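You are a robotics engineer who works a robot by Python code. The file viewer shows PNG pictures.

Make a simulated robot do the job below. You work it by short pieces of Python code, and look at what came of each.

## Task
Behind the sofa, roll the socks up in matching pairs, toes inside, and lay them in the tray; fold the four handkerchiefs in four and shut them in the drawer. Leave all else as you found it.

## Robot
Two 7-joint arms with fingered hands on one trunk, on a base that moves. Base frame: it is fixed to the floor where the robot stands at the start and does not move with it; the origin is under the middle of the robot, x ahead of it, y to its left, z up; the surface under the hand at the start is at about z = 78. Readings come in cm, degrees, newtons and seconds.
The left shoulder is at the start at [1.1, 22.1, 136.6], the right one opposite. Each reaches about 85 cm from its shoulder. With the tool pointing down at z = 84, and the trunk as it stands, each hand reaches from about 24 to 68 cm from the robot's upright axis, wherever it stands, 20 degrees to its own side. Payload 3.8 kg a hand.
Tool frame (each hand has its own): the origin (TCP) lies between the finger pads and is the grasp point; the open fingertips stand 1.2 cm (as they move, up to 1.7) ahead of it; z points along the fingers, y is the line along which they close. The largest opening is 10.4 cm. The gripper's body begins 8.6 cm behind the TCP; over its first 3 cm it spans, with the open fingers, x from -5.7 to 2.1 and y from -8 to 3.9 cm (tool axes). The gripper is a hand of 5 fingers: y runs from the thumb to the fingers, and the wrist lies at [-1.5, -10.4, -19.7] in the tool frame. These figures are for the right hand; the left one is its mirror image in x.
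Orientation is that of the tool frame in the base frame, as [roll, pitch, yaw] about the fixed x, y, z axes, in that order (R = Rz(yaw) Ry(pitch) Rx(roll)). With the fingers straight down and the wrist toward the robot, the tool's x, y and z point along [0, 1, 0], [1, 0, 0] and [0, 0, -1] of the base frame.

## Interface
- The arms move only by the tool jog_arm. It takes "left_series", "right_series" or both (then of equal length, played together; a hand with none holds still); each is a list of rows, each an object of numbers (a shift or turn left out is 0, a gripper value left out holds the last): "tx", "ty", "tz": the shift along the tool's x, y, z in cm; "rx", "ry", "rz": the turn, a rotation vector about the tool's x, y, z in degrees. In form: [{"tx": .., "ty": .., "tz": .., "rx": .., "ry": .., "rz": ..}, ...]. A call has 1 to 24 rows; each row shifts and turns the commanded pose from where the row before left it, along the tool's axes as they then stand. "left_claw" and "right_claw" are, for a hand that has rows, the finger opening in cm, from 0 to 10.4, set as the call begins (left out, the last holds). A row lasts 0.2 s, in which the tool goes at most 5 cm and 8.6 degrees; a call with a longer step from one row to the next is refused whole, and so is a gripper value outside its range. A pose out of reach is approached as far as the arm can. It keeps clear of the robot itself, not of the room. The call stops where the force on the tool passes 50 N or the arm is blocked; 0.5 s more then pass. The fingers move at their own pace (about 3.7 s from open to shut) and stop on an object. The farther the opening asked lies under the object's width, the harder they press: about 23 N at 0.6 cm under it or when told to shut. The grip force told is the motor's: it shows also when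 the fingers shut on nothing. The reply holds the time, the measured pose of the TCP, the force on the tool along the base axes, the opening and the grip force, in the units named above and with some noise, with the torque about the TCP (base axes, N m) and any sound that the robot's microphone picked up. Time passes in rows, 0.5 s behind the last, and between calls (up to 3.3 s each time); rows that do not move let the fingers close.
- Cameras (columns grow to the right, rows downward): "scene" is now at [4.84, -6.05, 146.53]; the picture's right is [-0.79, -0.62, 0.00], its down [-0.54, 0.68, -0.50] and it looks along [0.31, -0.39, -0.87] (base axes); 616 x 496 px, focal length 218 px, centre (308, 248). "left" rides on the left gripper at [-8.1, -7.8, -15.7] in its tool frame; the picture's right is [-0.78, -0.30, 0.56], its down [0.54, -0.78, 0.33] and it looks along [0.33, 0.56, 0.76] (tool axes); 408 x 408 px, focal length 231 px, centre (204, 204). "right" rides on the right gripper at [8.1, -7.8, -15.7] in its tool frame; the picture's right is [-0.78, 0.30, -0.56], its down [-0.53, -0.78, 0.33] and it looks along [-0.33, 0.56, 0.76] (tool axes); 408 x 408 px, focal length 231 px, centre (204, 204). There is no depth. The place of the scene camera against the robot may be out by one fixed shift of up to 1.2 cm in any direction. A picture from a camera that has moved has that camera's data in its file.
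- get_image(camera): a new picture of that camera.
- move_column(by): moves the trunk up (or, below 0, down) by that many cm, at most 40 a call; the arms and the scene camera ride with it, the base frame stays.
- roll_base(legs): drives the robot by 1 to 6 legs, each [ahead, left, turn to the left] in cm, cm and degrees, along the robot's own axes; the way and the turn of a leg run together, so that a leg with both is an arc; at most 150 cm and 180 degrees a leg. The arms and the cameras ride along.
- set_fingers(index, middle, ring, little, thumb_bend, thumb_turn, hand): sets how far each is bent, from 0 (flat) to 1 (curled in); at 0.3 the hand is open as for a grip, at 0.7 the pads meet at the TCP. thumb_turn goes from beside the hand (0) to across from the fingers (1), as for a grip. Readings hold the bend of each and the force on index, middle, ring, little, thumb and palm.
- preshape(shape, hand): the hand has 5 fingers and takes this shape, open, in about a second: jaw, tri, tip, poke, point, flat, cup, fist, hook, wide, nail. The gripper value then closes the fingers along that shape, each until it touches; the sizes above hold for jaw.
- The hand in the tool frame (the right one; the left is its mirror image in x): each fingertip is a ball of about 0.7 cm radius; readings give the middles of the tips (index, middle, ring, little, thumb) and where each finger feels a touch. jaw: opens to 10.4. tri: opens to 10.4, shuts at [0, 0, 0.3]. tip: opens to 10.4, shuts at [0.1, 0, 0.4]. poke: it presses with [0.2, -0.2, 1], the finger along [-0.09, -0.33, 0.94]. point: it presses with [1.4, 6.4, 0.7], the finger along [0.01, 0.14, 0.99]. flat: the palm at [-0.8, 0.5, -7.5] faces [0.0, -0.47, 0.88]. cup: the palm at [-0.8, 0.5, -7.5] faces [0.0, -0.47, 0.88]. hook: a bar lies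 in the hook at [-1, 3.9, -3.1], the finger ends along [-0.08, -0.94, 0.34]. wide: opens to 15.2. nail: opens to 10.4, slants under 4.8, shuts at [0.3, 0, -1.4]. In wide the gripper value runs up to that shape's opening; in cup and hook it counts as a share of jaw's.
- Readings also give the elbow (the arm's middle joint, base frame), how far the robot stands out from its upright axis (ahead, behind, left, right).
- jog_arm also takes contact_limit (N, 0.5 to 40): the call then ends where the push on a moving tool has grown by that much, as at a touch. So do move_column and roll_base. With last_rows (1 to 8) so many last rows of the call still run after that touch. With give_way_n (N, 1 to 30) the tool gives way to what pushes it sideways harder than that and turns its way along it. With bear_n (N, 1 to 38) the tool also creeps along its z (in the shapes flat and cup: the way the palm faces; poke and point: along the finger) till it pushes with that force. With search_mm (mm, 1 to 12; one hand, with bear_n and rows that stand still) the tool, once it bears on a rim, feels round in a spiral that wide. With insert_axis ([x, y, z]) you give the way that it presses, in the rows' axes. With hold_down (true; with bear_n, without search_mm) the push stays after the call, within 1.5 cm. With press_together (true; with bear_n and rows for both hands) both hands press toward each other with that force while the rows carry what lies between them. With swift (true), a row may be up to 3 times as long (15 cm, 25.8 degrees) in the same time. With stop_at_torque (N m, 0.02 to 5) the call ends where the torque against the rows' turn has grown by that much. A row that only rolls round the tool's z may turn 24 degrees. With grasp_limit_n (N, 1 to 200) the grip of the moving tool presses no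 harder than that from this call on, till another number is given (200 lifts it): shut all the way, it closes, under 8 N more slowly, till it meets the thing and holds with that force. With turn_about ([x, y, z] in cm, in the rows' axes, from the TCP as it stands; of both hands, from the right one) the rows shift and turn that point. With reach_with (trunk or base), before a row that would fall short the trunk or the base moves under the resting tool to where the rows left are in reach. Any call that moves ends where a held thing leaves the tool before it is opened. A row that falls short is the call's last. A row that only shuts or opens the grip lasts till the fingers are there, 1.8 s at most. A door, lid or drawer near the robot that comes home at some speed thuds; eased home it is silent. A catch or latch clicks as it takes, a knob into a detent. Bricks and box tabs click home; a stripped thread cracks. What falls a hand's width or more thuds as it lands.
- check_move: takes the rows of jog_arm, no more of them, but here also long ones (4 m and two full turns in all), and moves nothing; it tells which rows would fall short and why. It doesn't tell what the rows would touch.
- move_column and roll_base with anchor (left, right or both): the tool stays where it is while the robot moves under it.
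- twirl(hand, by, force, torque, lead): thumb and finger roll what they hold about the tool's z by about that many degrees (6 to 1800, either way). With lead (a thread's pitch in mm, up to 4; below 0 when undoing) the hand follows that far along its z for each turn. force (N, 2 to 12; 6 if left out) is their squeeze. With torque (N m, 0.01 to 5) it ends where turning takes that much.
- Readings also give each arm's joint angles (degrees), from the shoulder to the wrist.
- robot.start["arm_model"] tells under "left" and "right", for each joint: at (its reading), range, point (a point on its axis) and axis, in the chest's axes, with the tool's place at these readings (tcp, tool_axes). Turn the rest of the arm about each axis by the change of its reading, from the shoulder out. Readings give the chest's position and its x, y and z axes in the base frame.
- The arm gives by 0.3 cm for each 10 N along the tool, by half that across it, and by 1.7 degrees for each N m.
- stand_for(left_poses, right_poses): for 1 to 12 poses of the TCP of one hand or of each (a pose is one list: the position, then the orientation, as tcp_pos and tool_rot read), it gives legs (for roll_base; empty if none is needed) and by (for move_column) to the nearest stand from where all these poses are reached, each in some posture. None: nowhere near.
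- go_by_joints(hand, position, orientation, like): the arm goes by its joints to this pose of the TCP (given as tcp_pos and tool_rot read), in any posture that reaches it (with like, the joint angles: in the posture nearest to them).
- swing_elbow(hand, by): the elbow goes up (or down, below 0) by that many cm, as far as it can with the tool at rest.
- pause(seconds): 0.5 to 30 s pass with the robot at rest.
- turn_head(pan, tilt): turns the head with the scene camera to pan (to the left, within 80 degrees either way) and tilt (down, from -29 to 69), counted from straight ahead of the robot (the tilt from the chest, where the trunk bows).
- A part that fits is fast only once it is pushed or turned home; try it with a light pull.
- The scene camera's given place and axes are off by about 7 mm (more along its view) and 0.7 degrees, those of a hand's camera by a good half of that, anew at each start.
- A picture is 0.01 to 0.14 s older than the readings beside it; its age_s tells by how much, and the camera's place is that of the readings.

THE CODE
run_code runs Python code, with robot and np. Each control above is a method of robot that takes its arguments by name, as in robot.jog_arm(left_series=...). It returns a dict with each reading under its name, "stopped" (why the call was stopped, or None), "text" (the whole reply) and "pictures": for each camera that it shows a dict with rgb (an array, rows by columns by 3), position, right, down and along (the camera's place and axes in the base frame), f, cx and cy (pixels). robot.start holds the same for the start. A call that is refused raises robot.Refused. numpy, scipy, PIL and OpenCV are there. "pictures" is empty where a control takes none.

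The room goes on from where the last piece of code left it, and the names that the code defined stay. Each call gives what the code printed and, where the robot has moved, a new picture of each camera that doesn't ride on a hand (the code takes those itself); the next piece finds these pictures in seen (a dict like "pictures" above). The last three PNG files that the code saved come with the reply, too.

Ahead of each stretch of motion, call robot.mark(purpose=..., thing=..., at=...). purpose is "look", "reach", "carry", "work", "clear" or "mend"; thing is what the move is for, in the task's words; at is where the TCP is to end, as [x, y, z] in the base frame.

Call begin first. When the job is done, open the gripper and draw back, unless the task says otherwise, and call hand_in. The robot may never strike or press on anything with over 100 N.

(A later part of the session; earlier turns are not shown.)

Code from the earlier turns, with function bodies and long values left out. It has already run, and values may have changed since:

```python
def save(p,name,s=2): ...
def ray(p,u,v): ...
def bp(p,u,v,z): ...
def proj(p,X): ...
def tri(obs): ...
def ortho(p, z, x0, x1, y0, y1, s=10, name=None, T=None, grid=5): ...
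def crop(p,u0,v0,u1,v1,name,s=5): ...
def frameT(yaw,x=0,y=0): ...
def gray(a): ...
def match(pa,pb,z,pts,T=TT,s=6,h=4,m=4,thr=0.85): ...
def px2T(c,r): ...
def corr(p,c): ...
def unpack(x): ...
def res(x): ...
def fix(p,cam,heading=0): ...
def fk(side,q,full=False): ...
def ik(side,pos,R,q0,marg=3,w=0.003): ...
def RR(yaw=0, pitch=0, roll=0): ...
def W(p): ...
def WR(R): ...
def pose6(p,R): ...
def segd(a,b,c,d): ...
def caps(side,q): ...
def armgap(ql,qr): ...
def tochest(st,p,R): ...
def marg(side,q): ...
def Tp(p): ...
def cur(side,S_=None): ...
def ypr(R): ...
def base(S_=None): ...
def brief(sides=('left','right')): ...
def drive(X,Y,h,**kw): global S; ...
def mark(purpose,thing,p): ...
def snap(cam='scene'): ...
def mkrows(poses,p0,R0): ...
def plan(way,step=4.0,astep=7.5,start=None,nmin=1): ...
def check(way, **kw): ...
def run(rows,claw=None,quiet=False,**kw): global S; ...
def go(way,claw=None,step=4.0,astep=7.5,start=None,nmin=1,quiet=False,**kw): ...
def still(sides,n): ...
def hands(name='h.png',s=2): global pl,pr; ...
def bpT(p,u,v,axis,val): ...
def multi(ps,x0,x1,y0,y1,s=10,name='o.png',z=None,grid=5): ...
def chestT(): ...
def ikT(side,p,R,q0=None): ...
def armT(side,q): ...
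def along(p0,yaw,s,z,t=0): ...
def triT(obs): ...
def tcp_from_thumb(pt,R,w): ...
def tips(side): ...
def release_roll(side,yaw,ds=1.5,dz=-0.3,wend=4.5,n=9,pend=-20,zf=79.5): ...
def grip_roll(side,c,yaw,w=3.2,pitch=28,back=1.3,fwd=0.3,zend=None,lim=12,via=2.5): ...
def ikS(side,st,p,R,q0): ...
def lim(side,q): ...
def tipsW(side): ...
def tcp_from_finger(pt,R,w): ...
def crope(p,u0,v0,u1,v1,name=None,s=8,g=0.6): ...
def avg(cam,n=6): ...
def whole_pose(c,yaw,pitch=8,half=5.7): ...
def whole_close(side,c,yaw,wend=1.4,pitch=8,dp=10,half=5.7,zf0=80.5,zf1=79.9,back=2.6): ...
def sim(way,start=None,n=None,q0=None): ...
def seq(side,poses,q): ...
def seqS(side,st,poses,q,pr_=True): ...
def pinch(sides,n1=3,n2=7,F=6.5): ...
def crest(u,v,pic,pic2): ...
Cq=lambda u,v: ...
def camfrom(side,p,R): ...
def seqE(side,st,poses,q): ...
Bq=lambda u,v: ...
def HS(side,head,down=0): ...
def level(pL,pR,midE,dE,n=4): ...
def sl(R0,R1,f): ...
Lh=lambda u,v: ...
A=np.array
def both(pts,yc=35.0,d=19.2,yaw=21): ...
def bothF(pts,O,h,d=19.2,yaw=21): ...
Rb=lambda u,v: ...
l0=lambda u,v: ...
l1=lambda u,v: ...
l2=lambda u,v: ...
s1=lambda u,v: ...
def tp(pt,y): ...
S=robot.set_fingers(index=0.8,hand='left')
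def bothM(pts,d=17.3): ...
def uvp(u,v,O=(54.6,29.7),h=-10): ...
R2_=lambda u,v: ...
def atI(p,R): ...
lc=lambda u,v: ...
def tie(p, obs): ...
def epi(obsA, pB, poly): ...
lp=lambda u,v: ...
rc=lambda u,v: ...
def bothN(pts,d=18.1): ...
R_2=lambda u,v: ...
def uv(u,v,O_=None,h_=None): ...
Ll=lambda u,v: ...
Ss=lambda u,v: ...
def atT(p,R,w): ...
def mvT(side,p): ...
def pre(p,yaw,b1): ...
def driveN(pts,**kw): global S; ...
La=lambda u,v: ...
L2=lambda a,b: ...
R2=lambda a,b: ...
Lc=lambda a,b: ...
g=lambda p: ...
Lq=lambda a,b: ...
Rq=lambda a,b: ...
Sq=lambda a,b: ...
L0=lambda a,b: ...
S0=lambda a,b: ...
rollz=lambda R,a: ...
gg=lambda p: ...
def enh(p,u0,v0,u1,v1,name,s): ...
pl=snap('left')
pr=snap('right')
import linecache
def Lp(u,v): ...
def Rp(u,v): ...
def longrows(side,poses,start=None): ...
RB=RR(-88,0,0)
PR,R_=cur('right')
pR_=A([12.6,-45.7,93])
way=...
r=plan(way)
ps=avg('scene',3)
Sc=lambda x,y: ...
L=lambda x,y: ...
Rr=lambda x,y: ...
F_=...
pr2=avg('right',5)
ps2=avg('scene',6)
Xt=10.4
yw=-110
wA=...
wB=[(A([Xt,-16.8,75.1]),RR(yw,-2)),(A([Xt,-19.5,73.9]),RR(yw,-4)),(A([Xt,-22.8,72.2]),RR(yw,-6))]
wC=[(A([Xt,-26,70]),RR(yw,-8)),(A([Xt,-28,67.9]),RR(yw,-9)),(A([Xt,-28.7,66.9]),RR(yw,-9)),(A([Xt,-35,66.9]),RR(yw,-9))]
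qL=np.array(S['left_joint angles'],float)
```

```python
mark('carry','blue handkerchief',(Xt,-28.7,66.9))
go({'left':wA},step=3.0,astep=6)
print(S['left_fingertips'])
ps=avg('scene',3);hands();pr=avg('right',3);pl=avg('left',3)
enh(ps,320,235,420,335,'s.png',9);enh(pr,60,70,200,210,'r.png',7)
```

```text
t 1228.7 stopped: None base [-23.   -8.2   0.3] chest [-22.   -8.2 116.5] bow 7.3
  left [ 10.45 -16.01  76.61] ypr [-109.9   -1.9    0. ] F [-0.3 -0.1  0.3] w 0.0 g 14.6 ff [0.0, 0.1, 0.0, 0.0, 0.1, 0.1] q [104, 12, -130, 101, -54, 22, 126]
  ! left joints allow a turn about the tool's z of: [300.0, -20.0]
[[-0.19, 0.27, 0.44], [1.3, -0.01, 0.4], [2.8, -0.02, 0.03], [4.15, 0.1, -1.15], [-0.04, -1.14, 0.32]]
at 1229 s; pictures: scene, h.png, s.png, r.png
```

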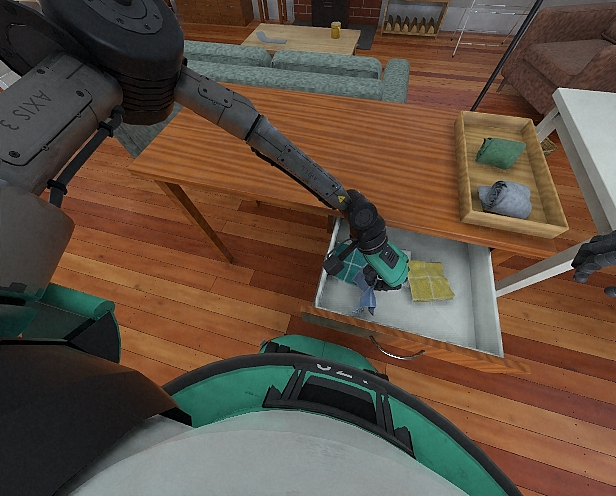

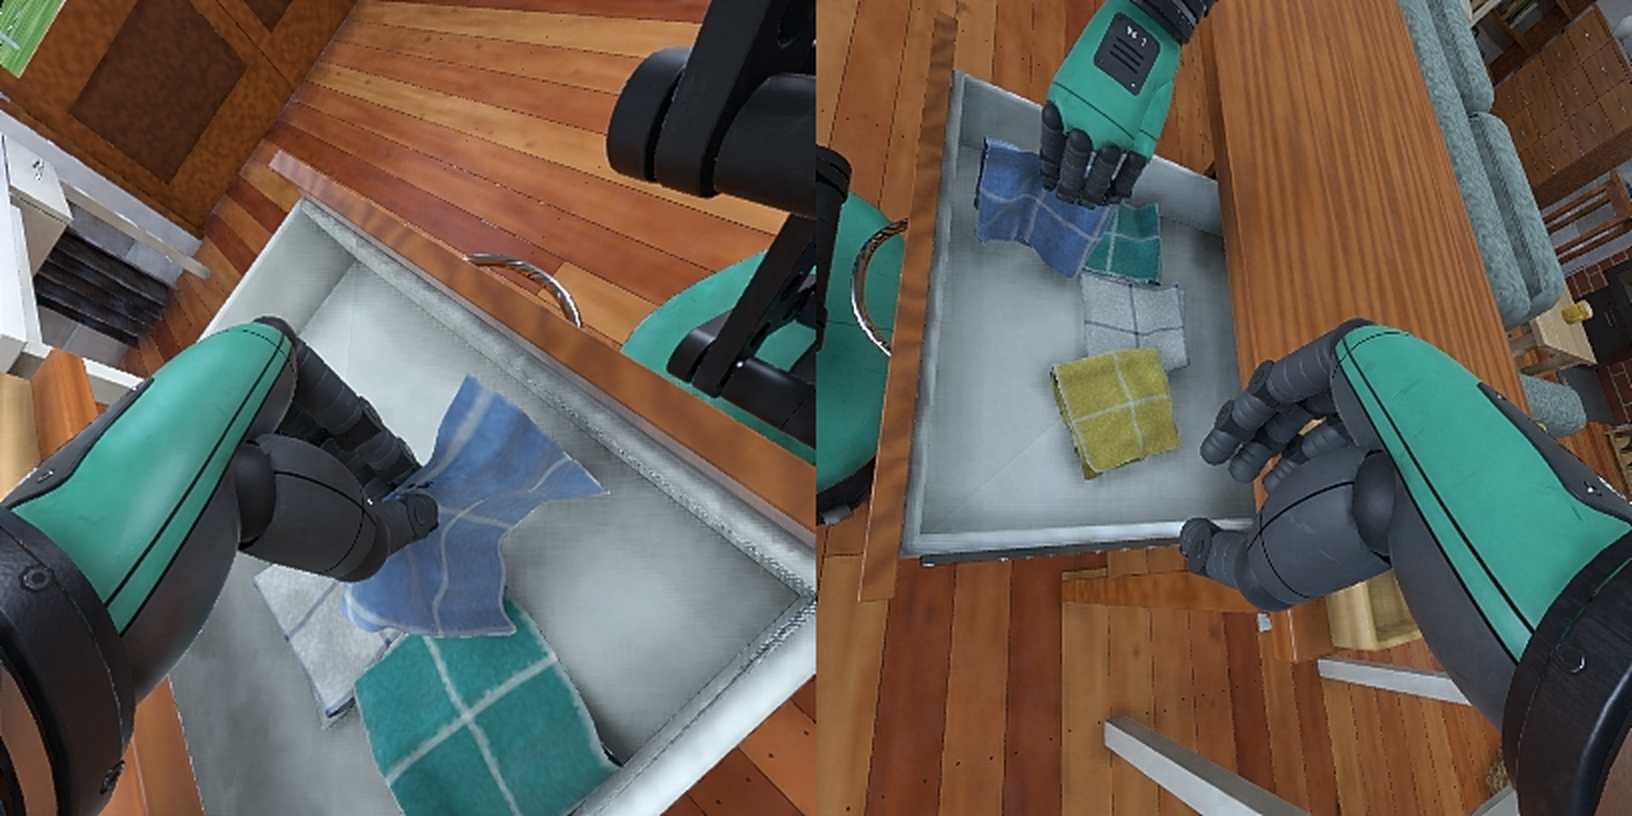

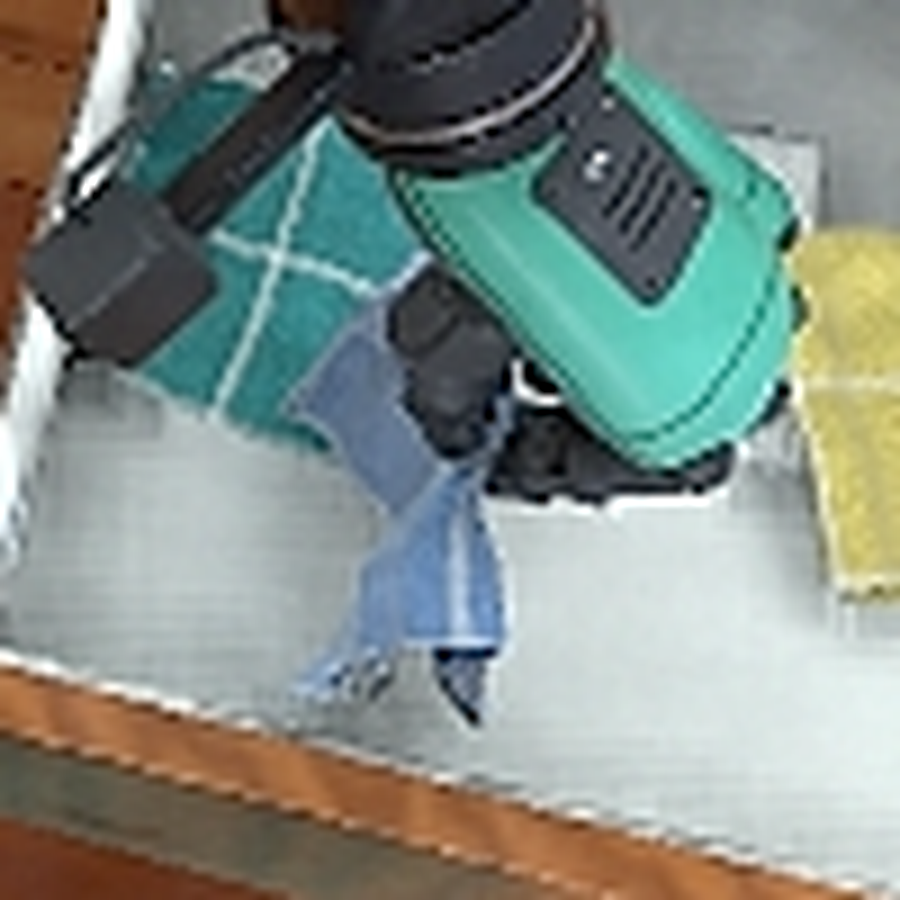

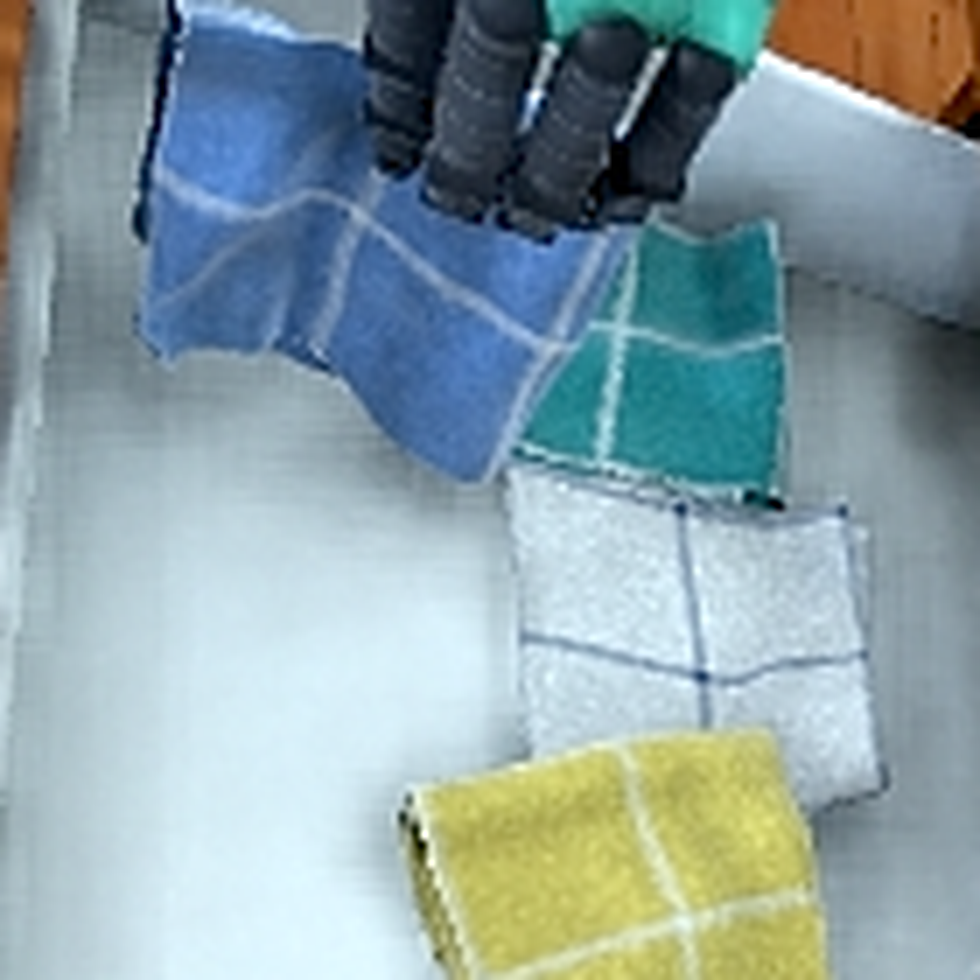

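```python
wB=[(A([Xt,-17.6,76.1]),RR(yw,-2)),(A([Xt,-19.2,75.0]),RR(yw,-3)),(A([Xt,-21.6,73.9]),RR(yw,-5)),(A([Xt,-24.2,72.5]),RR(-108,-7))]
print(robot.check_move(left_series=plan({'left':wB},1.0,5)['left'])['text'][:100])
go({'left':wB},step=1.0,astep=5)
ps=avg('scene',3);hands();pr=avg('right',3);pl=avg('left',3)
enh(ps,335,245,435,335,'s.png',9);enh(pl,160,170,350,370,'l.png',5)
```

```text
every row is in reach
left fingertips at the last pose, as now bent (base frame): [[1.4, -26.3, 72.1
t 1231.8 stopped: None base [-23.   -8.2   0.3] chest [-22.   -8.2 116.5] bow 7.3
  left [ 10.37 -24.17  72.5 ] ypr [-108.4   -6.9    0.3] F [-0.3 -0.   0.1] w 0.0 g 13.7 ff [0.0, 0.0, 0.1, 0.0, 0.1, 0.0] q [91, -2, -123, 84, -74, 30, 146]
  ! left joints allow a turn about the tool's z of: [60.0, 0.0]
at 1232 s; pictures: scene, h.png, s.png, l.png
```

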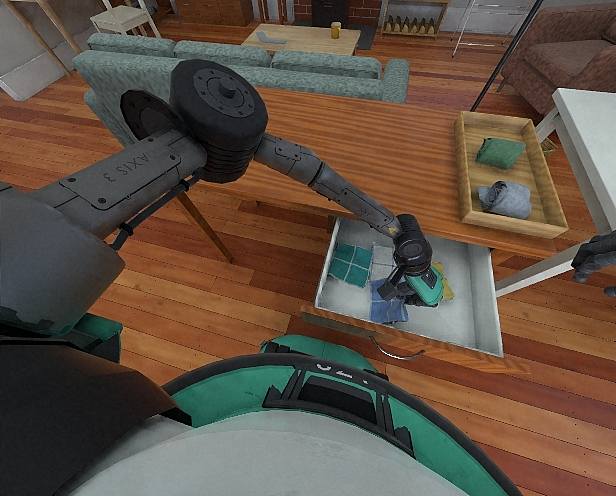

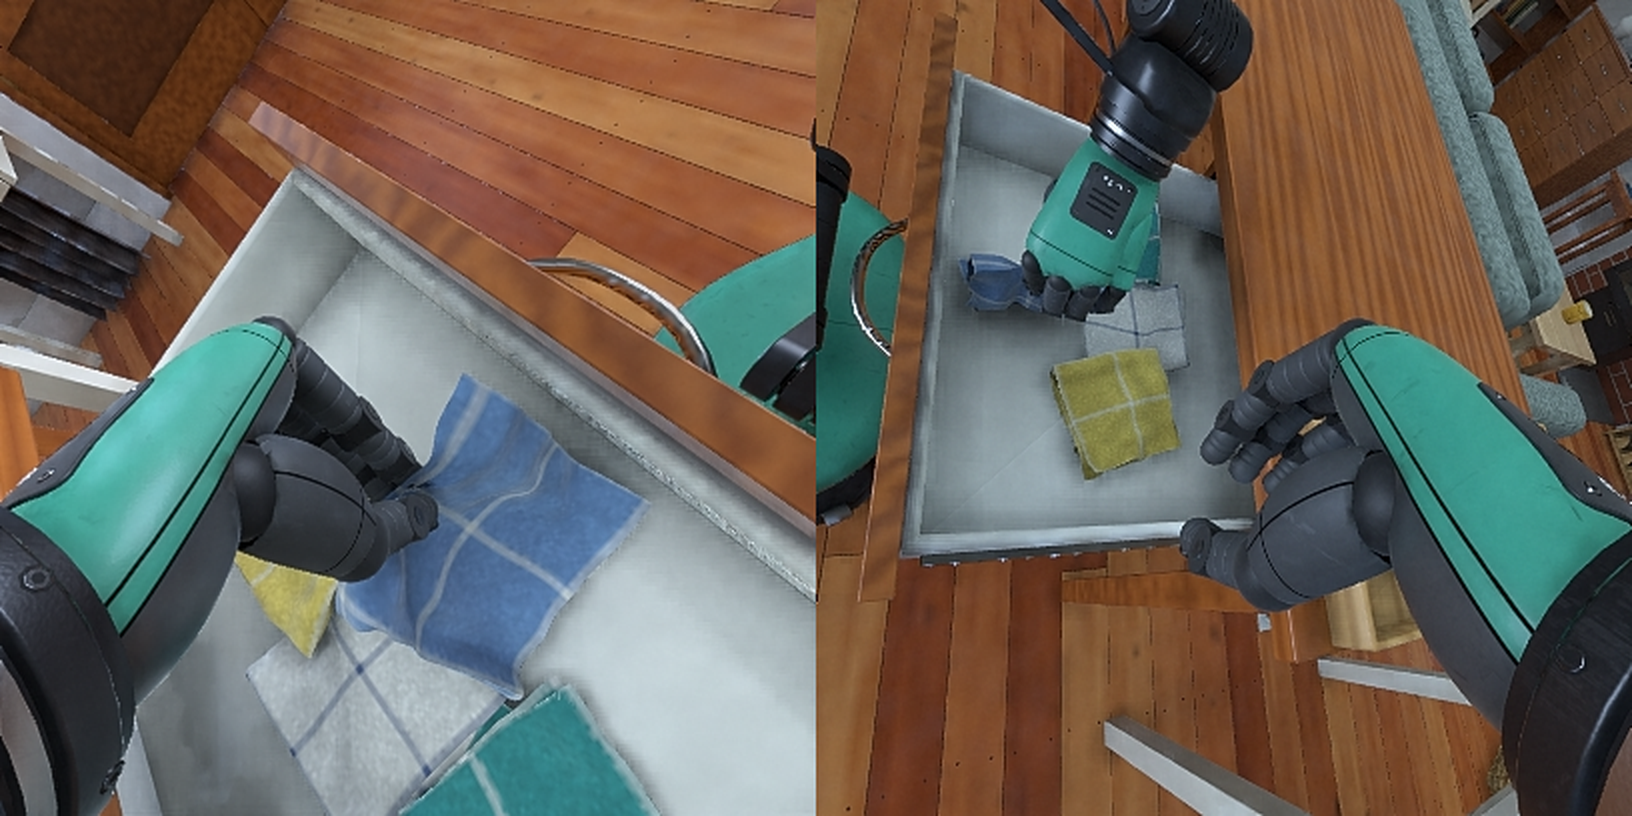

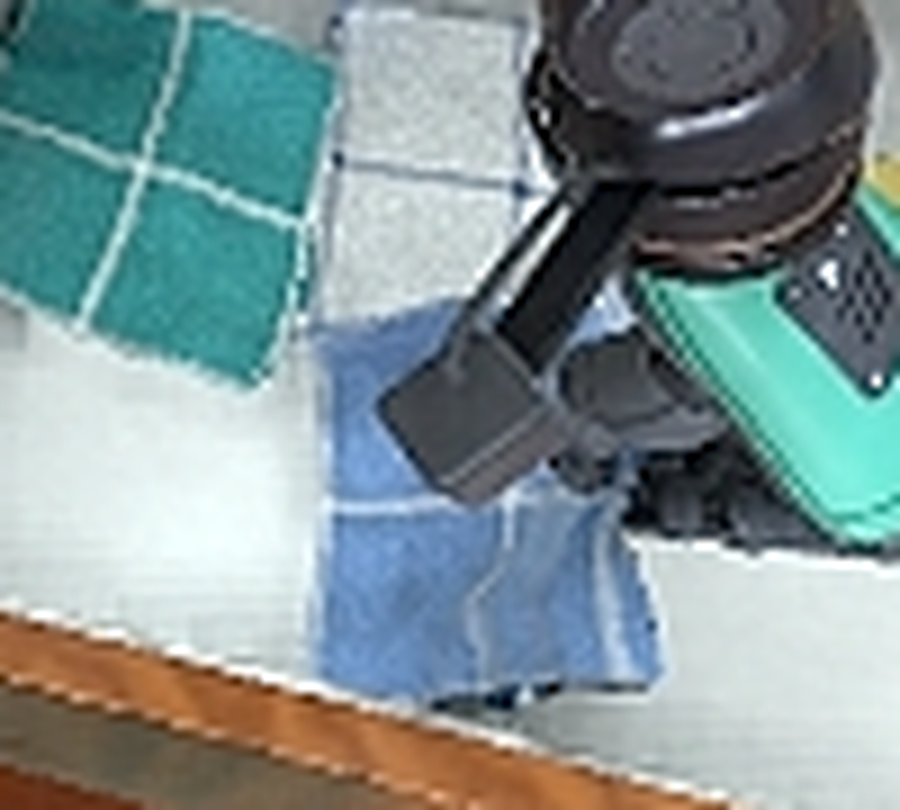

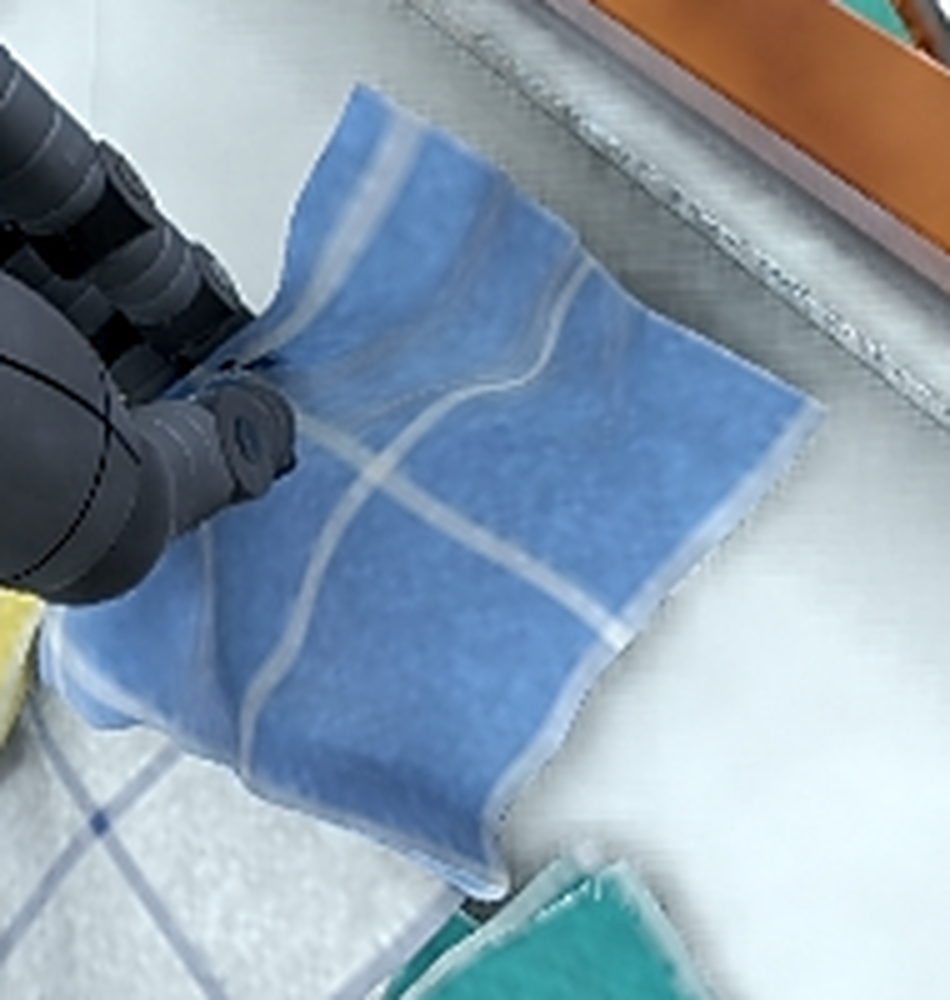

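```python
pr=avg('right',8)
enh(pr,62,115,150,175,'r.png',14)
multi([pl,ps],0,22,-34,-10,s=30,name='o.png',z=64.7)
Sc=lambda x,y:(ps,335+x/9-.44,245+y/9-.44);L=lambda x,y:(pl,160+x/5-.4,170+y/5-.4)
for k,v in {'A':[Sc(312,345),L(503,890)],'line':[Sc(325,508),L(630,642)],'C':[Sc(660,678),L(362,87)],'6hem':[Sc(480,690),L(590,260)],'cross':[Sc(512,505),L(375,475)]}.items(): print(k,triT(v))
print('B',bpT(*L(822,407),2,64.8).round(1))
```

```text
A (array([ 15.4 , -16.15,  64.24]), np.float64(2.7))
line (array([ 11.8 , -18.19,  58.25]), np.float64(0.6))
C (array([  4.98, -24.65,  73.32]), np.float64(5.2))
6hem (array([  5.18, -22.34,  65.85]), np.float64(3.9))
cross (array([ 10.79, -22.35,  67.11]), np.float64(4.9))
B [  4.6 -18.1  64.8]
at 1232 s; pictures: r.png, o.png
```

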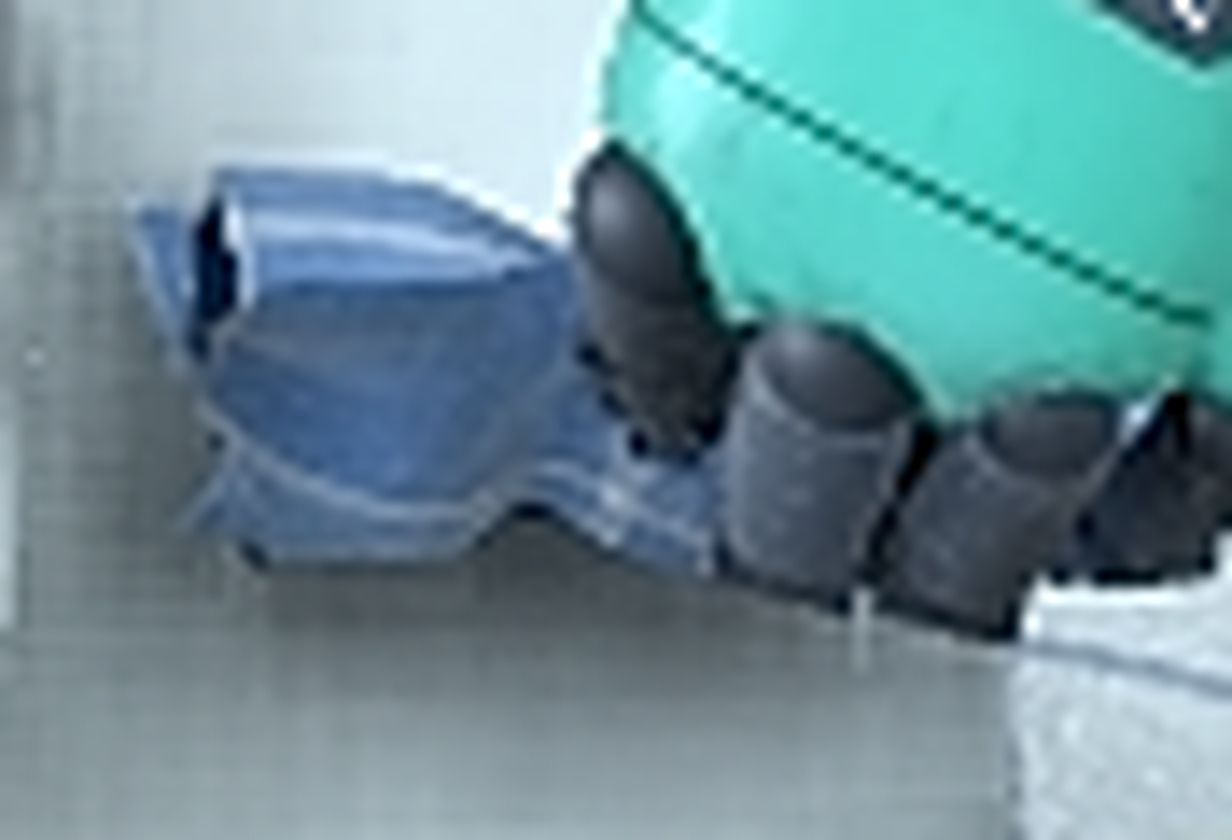

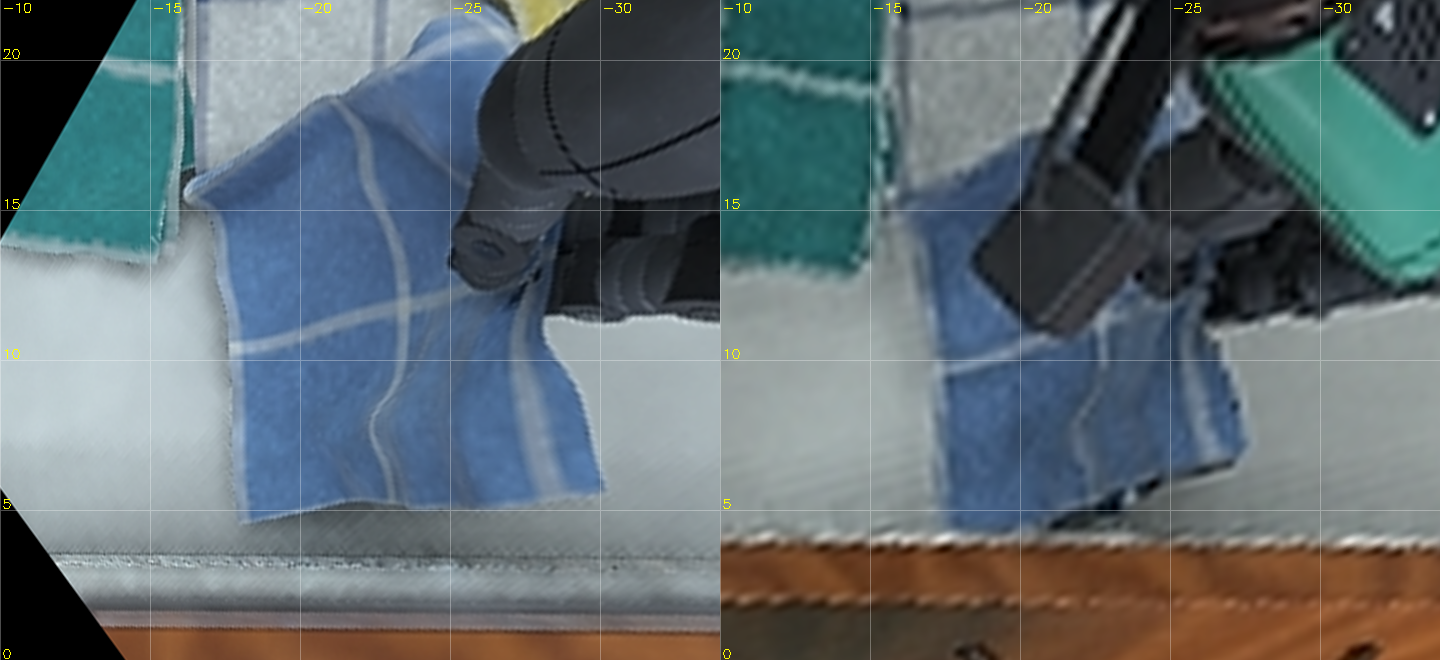

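```python
Rr=lambda x,y:(pr,62+x/14-.46,115+y/14-.46)
for n,xy in {'D':(190,525),'bottom1':(265,565),'bottom2':(450,555),'notch':(530,505),'b3':(700,570),'B':(135,208),'6hem':(205,400),'Ctop':(240,225),'6mid':(440,512),'d0':(235,460)}.items():
    print(n,[bpT(*Rr(*xy),2,z).round(1) for z in (64.5,66,68,73)])
print(Tp(pr['position']),Tp(ps['position']),Tp(pl['position']))
ps=avg('scene',10);enh(ps,366,305,416,333,'s.png',22)
pl=avg('left',6);enh(pl,225,180,335,265,'l.png',10)
```

```text
D [array([  4.7, -23.2,  64.5]), array([  4.6, -24. ,  66. ]), array([  4.5, -25.1,  68. ]), array([  4.2, -27.9,  73. ])]
bottom1 [array([  5.6, -23.6,  64.5]), array([  5.5, -24.4,  66. ]), array([  5.3, -25.5,  68. ]), array([  4.9, -28.2,  73. ])]
bottom2 [array([  7.9, -22.8,  64.5]), array([  7.7, -23.7,  66. ]), array([  7.4, -24.8,  68. ]), array([  6.8, -27.7,  73. ])]
notch [array([  8.9, -21.8,  64.5]), array([  8.6, -22.7,  66. ]), array([  8.3, -23.9,  68. ]), array([  7.6, -26.8,  73. ])]
b3 [array([ 11.2, -22.3,  64.5]), array([ 10.9, -23.1,  66. ]), array([ 10.5, -24.3,  68. ]), array([  9.5, -27.2,  73. ])]
B [array([  3.6, -18.5,  64.5]), array([  3.6, -19.5,  66. ]), array([  3.5, -20.8,  68. ]), array([  3.4, -24.1,  73. ])]
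6hem [array([  4.7, -21.2,  64.5]), array([  4.6, -22.1,  66. ]), array([  4.5, -23.3,  68. ]), array([  4.2, -26.4,  73. ])]
Ctop [array([  4.9, -18.3,  64.5]), array([  4.8, -19.3,  66. ]), array([  4.7, -20.7,  68. ]), array([  4.4, -24. ,  73. ])]
6mid [array([  7.7, -22.2,  64.5]), array([  7.5, -23.1,  66. ]), array([  7.3, -24.2,  68. ]), array([  6.6, -27.1,  73. ])]
d0 [array([  5.1, -22.1,  64.5]), array([  5. , -22.9,  66. ]), array([  4.9, -24.1,  68. ]), array([  4.6, -27. ,  73. ])]
[  2.18780089 -48.0267593  108.932905  ] [-10.05574914  -5.87157144 126.38617514] [  4.50870733 -15.75411482  89.03798243]
at 1232 s; pictures: s.png, l.png
```

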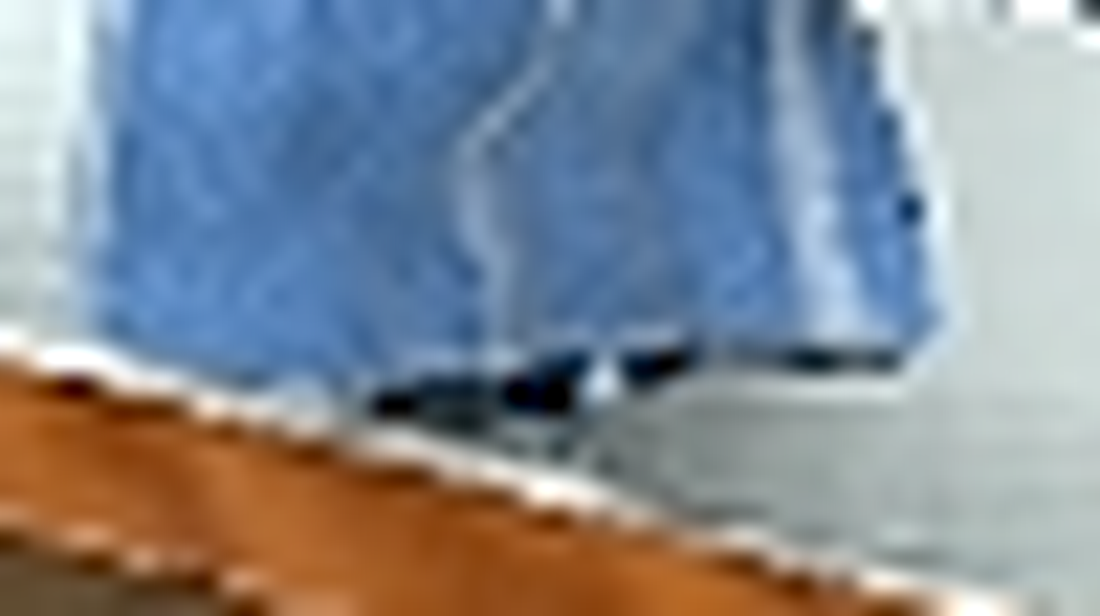

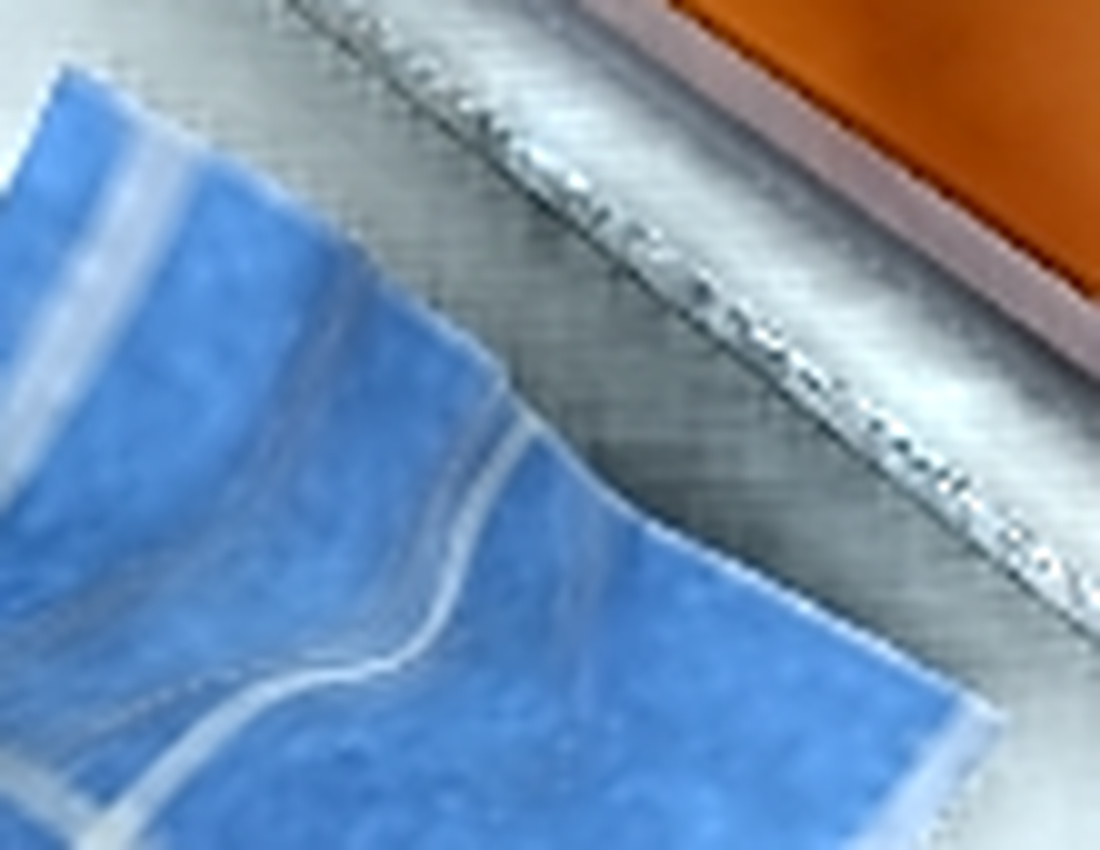

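```python
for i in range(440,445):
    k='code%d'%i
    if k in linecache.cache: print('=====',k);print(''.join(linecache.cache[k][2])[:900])
wP=[(A([Xt,-26,73.4]),RR(-105,-10)),(A([Xt,-28.3,73.9]),RR(-102,-15))]
wC=[(A([Xt,-31,72]),RR(-100,-13)),(A([Xt,-33.5,69.5]),RR(-98,-11)),(A([Xt,-35.3,67.2]),RR(-96,-9)),(A([Xt,-36.6,67.8]),RR(-96,3)),(A([Xt,-36,78]),RR(-92,5))]
print(robot.check_move(left_series=longrows('left',wP+wC))['text'][:400])
```

```text
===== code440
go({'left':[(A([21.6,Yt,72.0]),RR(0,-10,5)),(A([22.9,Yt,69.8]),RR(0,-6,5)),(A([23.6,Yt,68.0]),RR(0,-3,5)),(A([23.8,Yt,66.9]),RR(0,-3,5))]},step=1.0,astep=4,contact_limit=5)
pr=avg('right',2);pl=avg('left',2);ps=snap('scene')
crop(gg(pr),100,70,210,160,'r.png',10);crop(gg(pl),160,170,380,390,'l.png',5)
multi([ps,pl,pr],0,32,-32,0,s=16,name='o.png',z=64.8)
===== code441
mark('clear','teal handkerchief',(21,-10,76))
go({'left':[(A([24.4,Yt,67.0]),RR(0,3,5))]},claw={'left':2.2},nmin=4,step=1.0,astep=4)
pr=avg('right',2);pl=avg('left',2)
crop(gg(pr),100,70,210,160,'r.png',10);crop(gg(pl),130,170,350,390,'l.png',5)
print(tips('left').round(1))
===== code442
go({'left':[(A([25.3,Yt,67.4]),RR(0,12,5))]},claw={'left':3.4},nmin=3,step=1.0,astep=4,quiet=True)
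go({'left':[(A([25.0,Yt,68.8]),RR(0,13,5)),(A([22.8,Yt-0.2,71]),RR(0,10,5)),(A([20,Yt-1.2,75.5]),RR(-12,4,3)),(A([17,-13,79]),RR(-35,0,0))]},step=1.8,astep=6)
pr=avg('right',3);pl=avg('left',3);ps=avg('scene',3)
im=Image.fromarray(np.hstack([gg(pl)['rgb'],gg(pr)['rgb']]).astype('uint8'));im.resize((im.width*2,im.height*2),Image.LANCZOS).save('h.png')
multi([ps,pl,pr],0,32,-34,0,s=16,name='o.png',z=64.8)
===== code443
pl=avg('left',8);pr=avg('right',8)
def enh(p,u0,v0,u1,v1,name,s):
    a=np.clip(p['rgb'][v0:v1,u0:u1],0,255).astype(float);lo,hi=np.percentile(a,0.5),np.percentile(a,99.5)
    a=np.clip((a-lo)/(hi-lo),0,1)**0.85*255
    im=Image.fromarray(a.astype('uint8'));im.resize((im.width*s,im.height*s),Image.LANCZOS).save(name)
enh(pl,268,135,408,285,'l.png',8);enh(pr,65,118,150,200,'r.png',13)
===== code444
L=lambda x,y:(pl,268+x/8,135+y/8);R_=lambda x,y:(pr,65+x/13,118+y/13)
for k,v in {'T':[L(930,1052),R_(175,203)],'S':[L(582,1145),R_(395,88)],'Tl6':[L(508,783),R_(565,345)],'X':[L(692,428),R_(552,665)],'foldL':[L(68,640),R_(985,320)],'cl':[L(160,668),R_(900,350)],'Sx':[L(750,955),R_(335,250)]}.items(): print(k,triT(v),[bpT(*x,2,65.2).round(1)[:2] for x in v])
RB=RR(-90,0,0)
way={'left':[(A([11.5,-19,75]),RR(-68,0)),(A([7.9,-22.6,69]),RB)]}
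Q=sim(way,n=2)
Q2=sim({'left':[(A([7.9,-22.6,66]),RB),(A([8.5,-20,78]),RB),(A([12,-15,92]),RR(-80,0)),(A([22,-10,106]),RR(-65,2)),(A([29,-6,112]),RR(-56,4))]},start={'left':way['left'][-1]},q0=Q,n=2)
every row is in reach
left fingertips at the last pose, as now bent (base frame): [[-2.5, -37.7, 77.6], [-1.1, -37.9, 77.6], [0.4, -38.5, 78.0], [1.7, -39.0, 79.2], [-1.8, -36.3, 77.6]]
at 1232 s; pictures: scene
```

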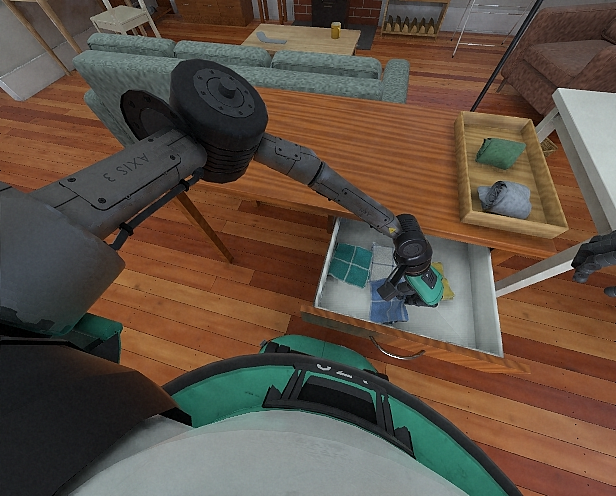

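```python
go({'left':wP},step=1.0,astep=4)
ps=avg('scene',4);hands();pr=avg('right',6);pl=avg('left',3)
enh(pr,55,125,165,205,'r.png',11);multi([pl,ps],0,22,-38,-12,s=28,name='o.png',z=64.7)
```

```text
t 1233.3 stopped: None base [-23.   -8.2   0.3] chest [-22.1  -8.2 116.7] bow 7.2
  left [ 10.49 -28.32  73.82] ypr [-101.8  -15.1    0.3] F [-0.6 -0.2  0. ] w 0.0 g 13.8 ff [0.0, 0.0, 0.1, 0.0, 0.0, 0.0] q [89, -12, -118, 75, -85, 42, 163]
  ! left joints allow a turn about the tool's z of: [40.0, 0.0]
at 1234 s; pictures: scene, h.png, r.png, o.png
```

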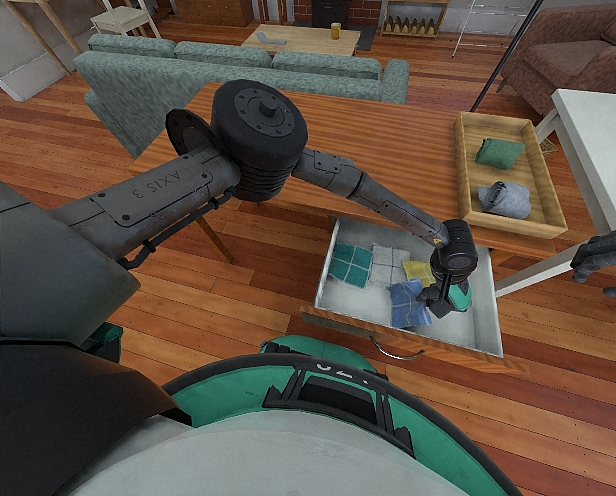

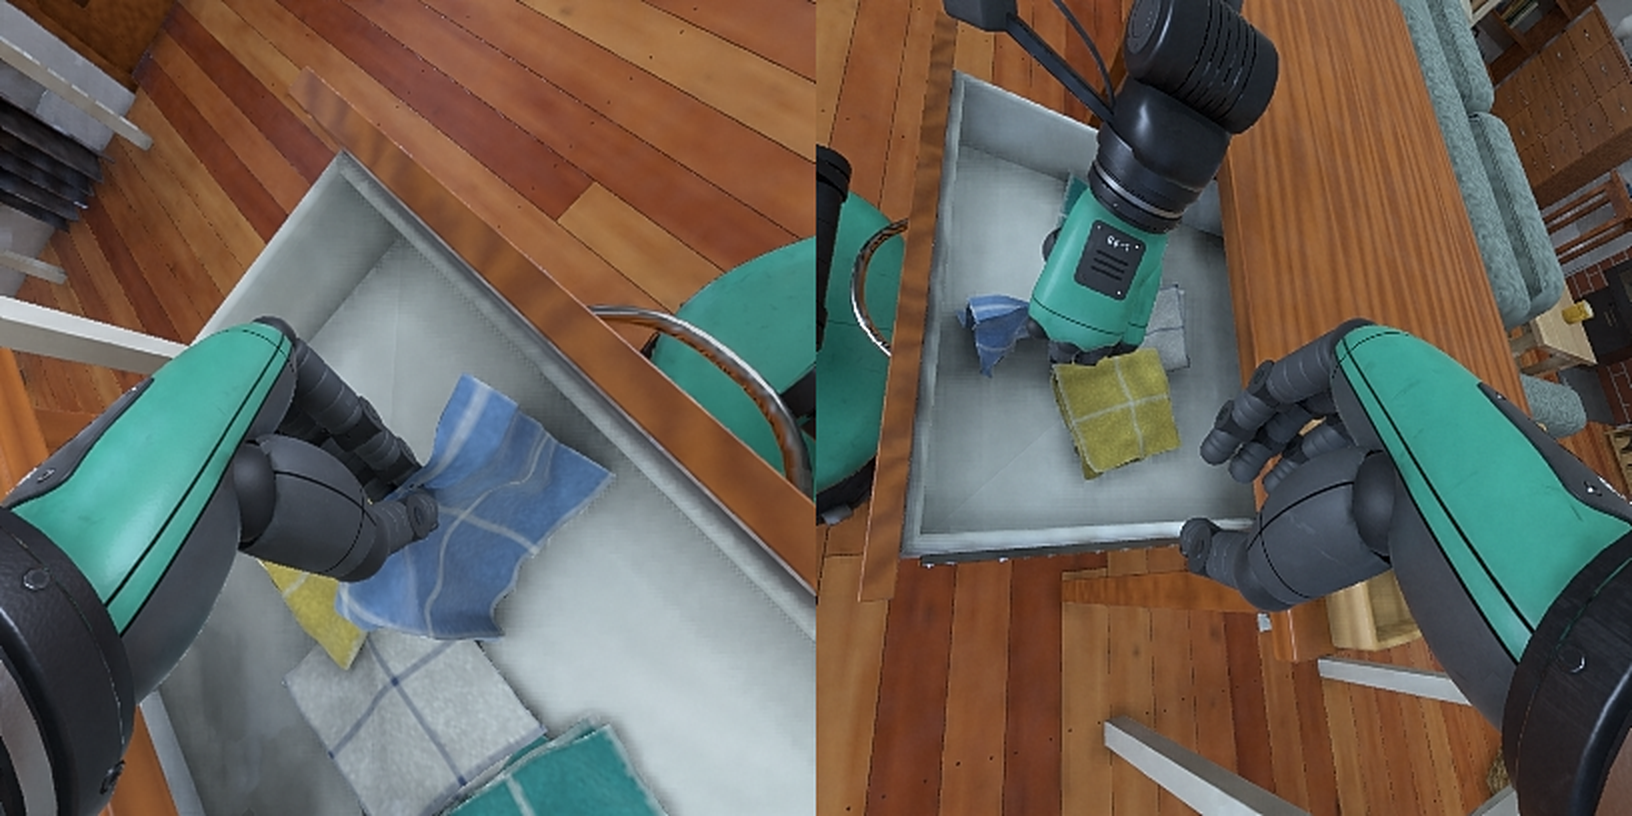

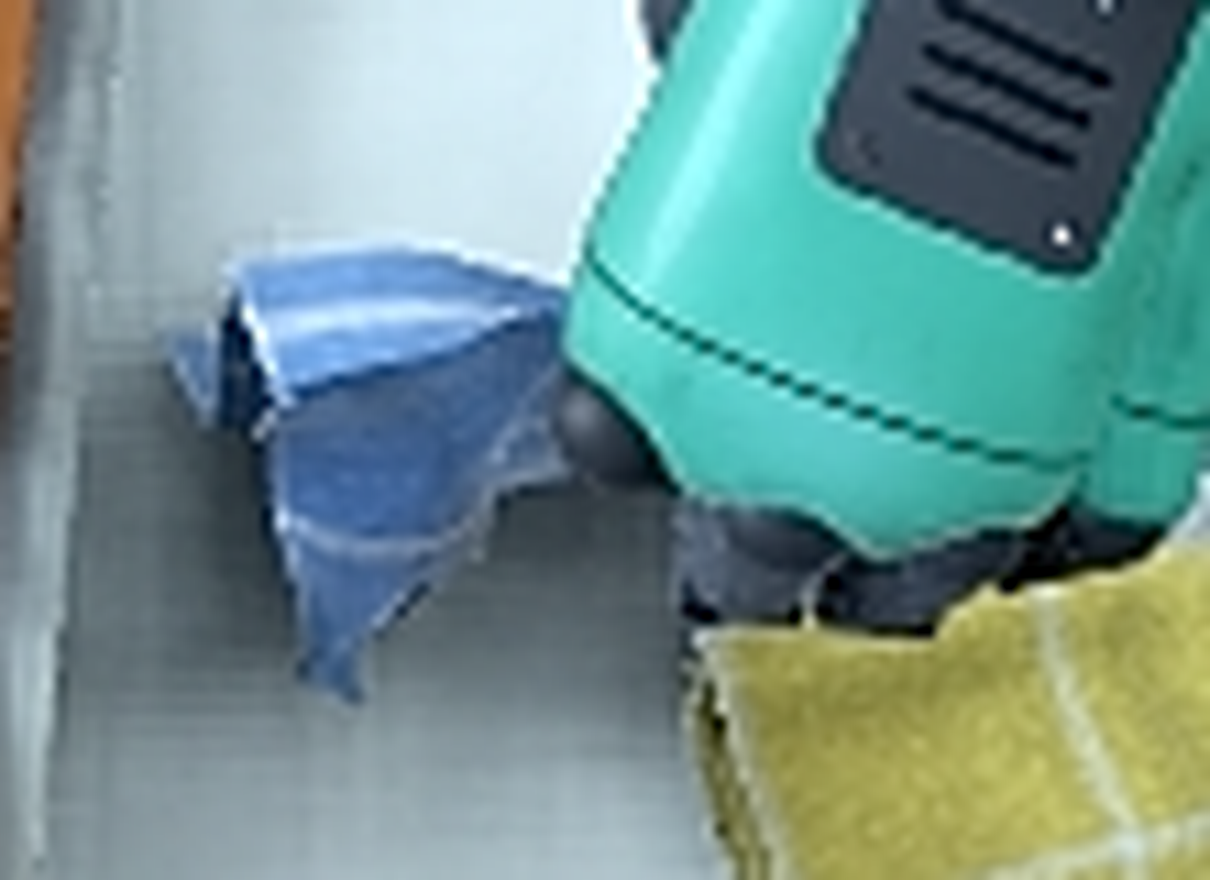

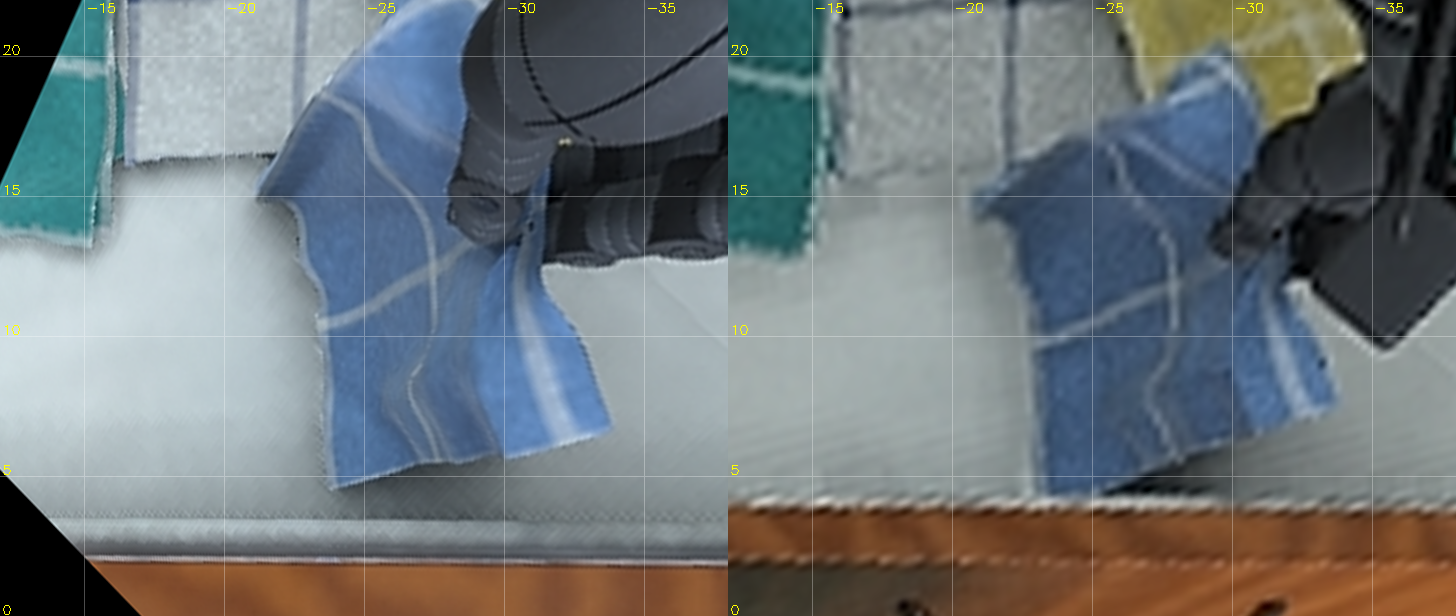

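```python
Rr=lambda x,y:(pr,55+x/11-.45,125+y/11-.45)
for n,xy in {'D':(350,700),'d2':(305,665),'edge':(490,490),'6hem':(280,520)}.items():
    print(n,[bpT(*Rr(*xy),2,z).round(1) for z in (64.5,65.5,68)])
yw=-112
wU=[(A([10.4,-27.3,76.3]),RR(-104,-9,2)),(A([10.2,-23,78.0]),RR(-108,-4,5)),(A([10.0,-17.5,78.0]),RR(yw,-3,8)),(A([10.0,-16.4,77.0]),RR(yw,-3,8))]
wD=[(A([10.0,-17.2,75.1]),RR(yw,-4,8)),(A([10.0,-18.9,73.4]),RR(yw,-6,8)),(A([10.1,-21,72.4]),RR(yw,-8,8)),(A([10.3,-25,72.0]),RR(-108,-10,7))]
wE=[(A([10.4,-28.3,70.2]),RR(-104,-9,5)),(A([10.4,-30.5,68.2]),RR(-101,-6,3)),(A([10.4,-31.2,66.9]),RR(-100,-4,2))]
print(robot.check_move(left_series=longrows('left',wU+wD+wE))['text'][:400])
Q=sim({'left':wU+wD+wE},n=1)
```

```text
D [array([  7. , -30.2,  64.5]), array([  6.9, -30.6,  65.5]), array([  6.6, -31.6,  68. ])]
d2 [array([  6.3, -29.7,  64.5]), array([  6.2, -30.1,  65.5]), array([  6. , -31.1,  68. ])]
edge [array([  9. , -25.9,  64.5]), array([  8.8, -26.4,  65.5]), array([  8.4, -27.6,  68. ])]
6hem [array([  5.7, -27.1,  64.5]), array([  5.7, -27.6,  65.5]), array([  5.5, -28.8,  68. ])]
every row is in reach
left fingertips at the last pose, as now bent (base frame): [[-1.0, -32.9, 66.5], [0.3, -33.4, 66.6], [1.7, -34.2, 67.0], [2.8, -35.0, 68.3], [-0.1, -31.7, 66.7]]
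 0 l [ 10. -27.  76.] e0.0 11j7 [  91   -4 -116   85  -86   37  161] gap 14.1
 1 l [ 10. -24.  78.] e0.0 15j7 [  94    6 -116   96  -88   32  157] gap 17.4
 2 l [ 10. -20.  78.] e0.0 20j7 [  95   14 -118  103  -90   30  152] gap 21.0
 3 l [ 10. -16.  77.] e0.0 25j7 [  95   20 -120  107  -91   28  147] gap 24.5
 4 l [ 10. -18.  74.] e0.0 21j7 [  91   13 -121  101  -95   27  151] gap 23.9
 5 l [ 10. -22.  72.] e0.0 16j7 [  89    4 -121   93  -96   30  156] gap 20.9
 6 l [ 10. -26.  72.] e0.0 11j7 [  87   -4 -120   85  -96   32  161] gap 17.3
 7 l [ 10. -29.  70.] e0.0 12j7 [  82   -9 -119   74  -93   32  160] gap 15.3
 8 l [ 10. -31.  67.] e0.0 11j2 [  74  -12 -117   64  -89   30  153] gap 15.8
 8 l [ 10. -31.  67.] e0.0 11j2 [  74  -12 -117   64  -89   30  153] gap 15.8
at 1234 s; pictures: scene
```

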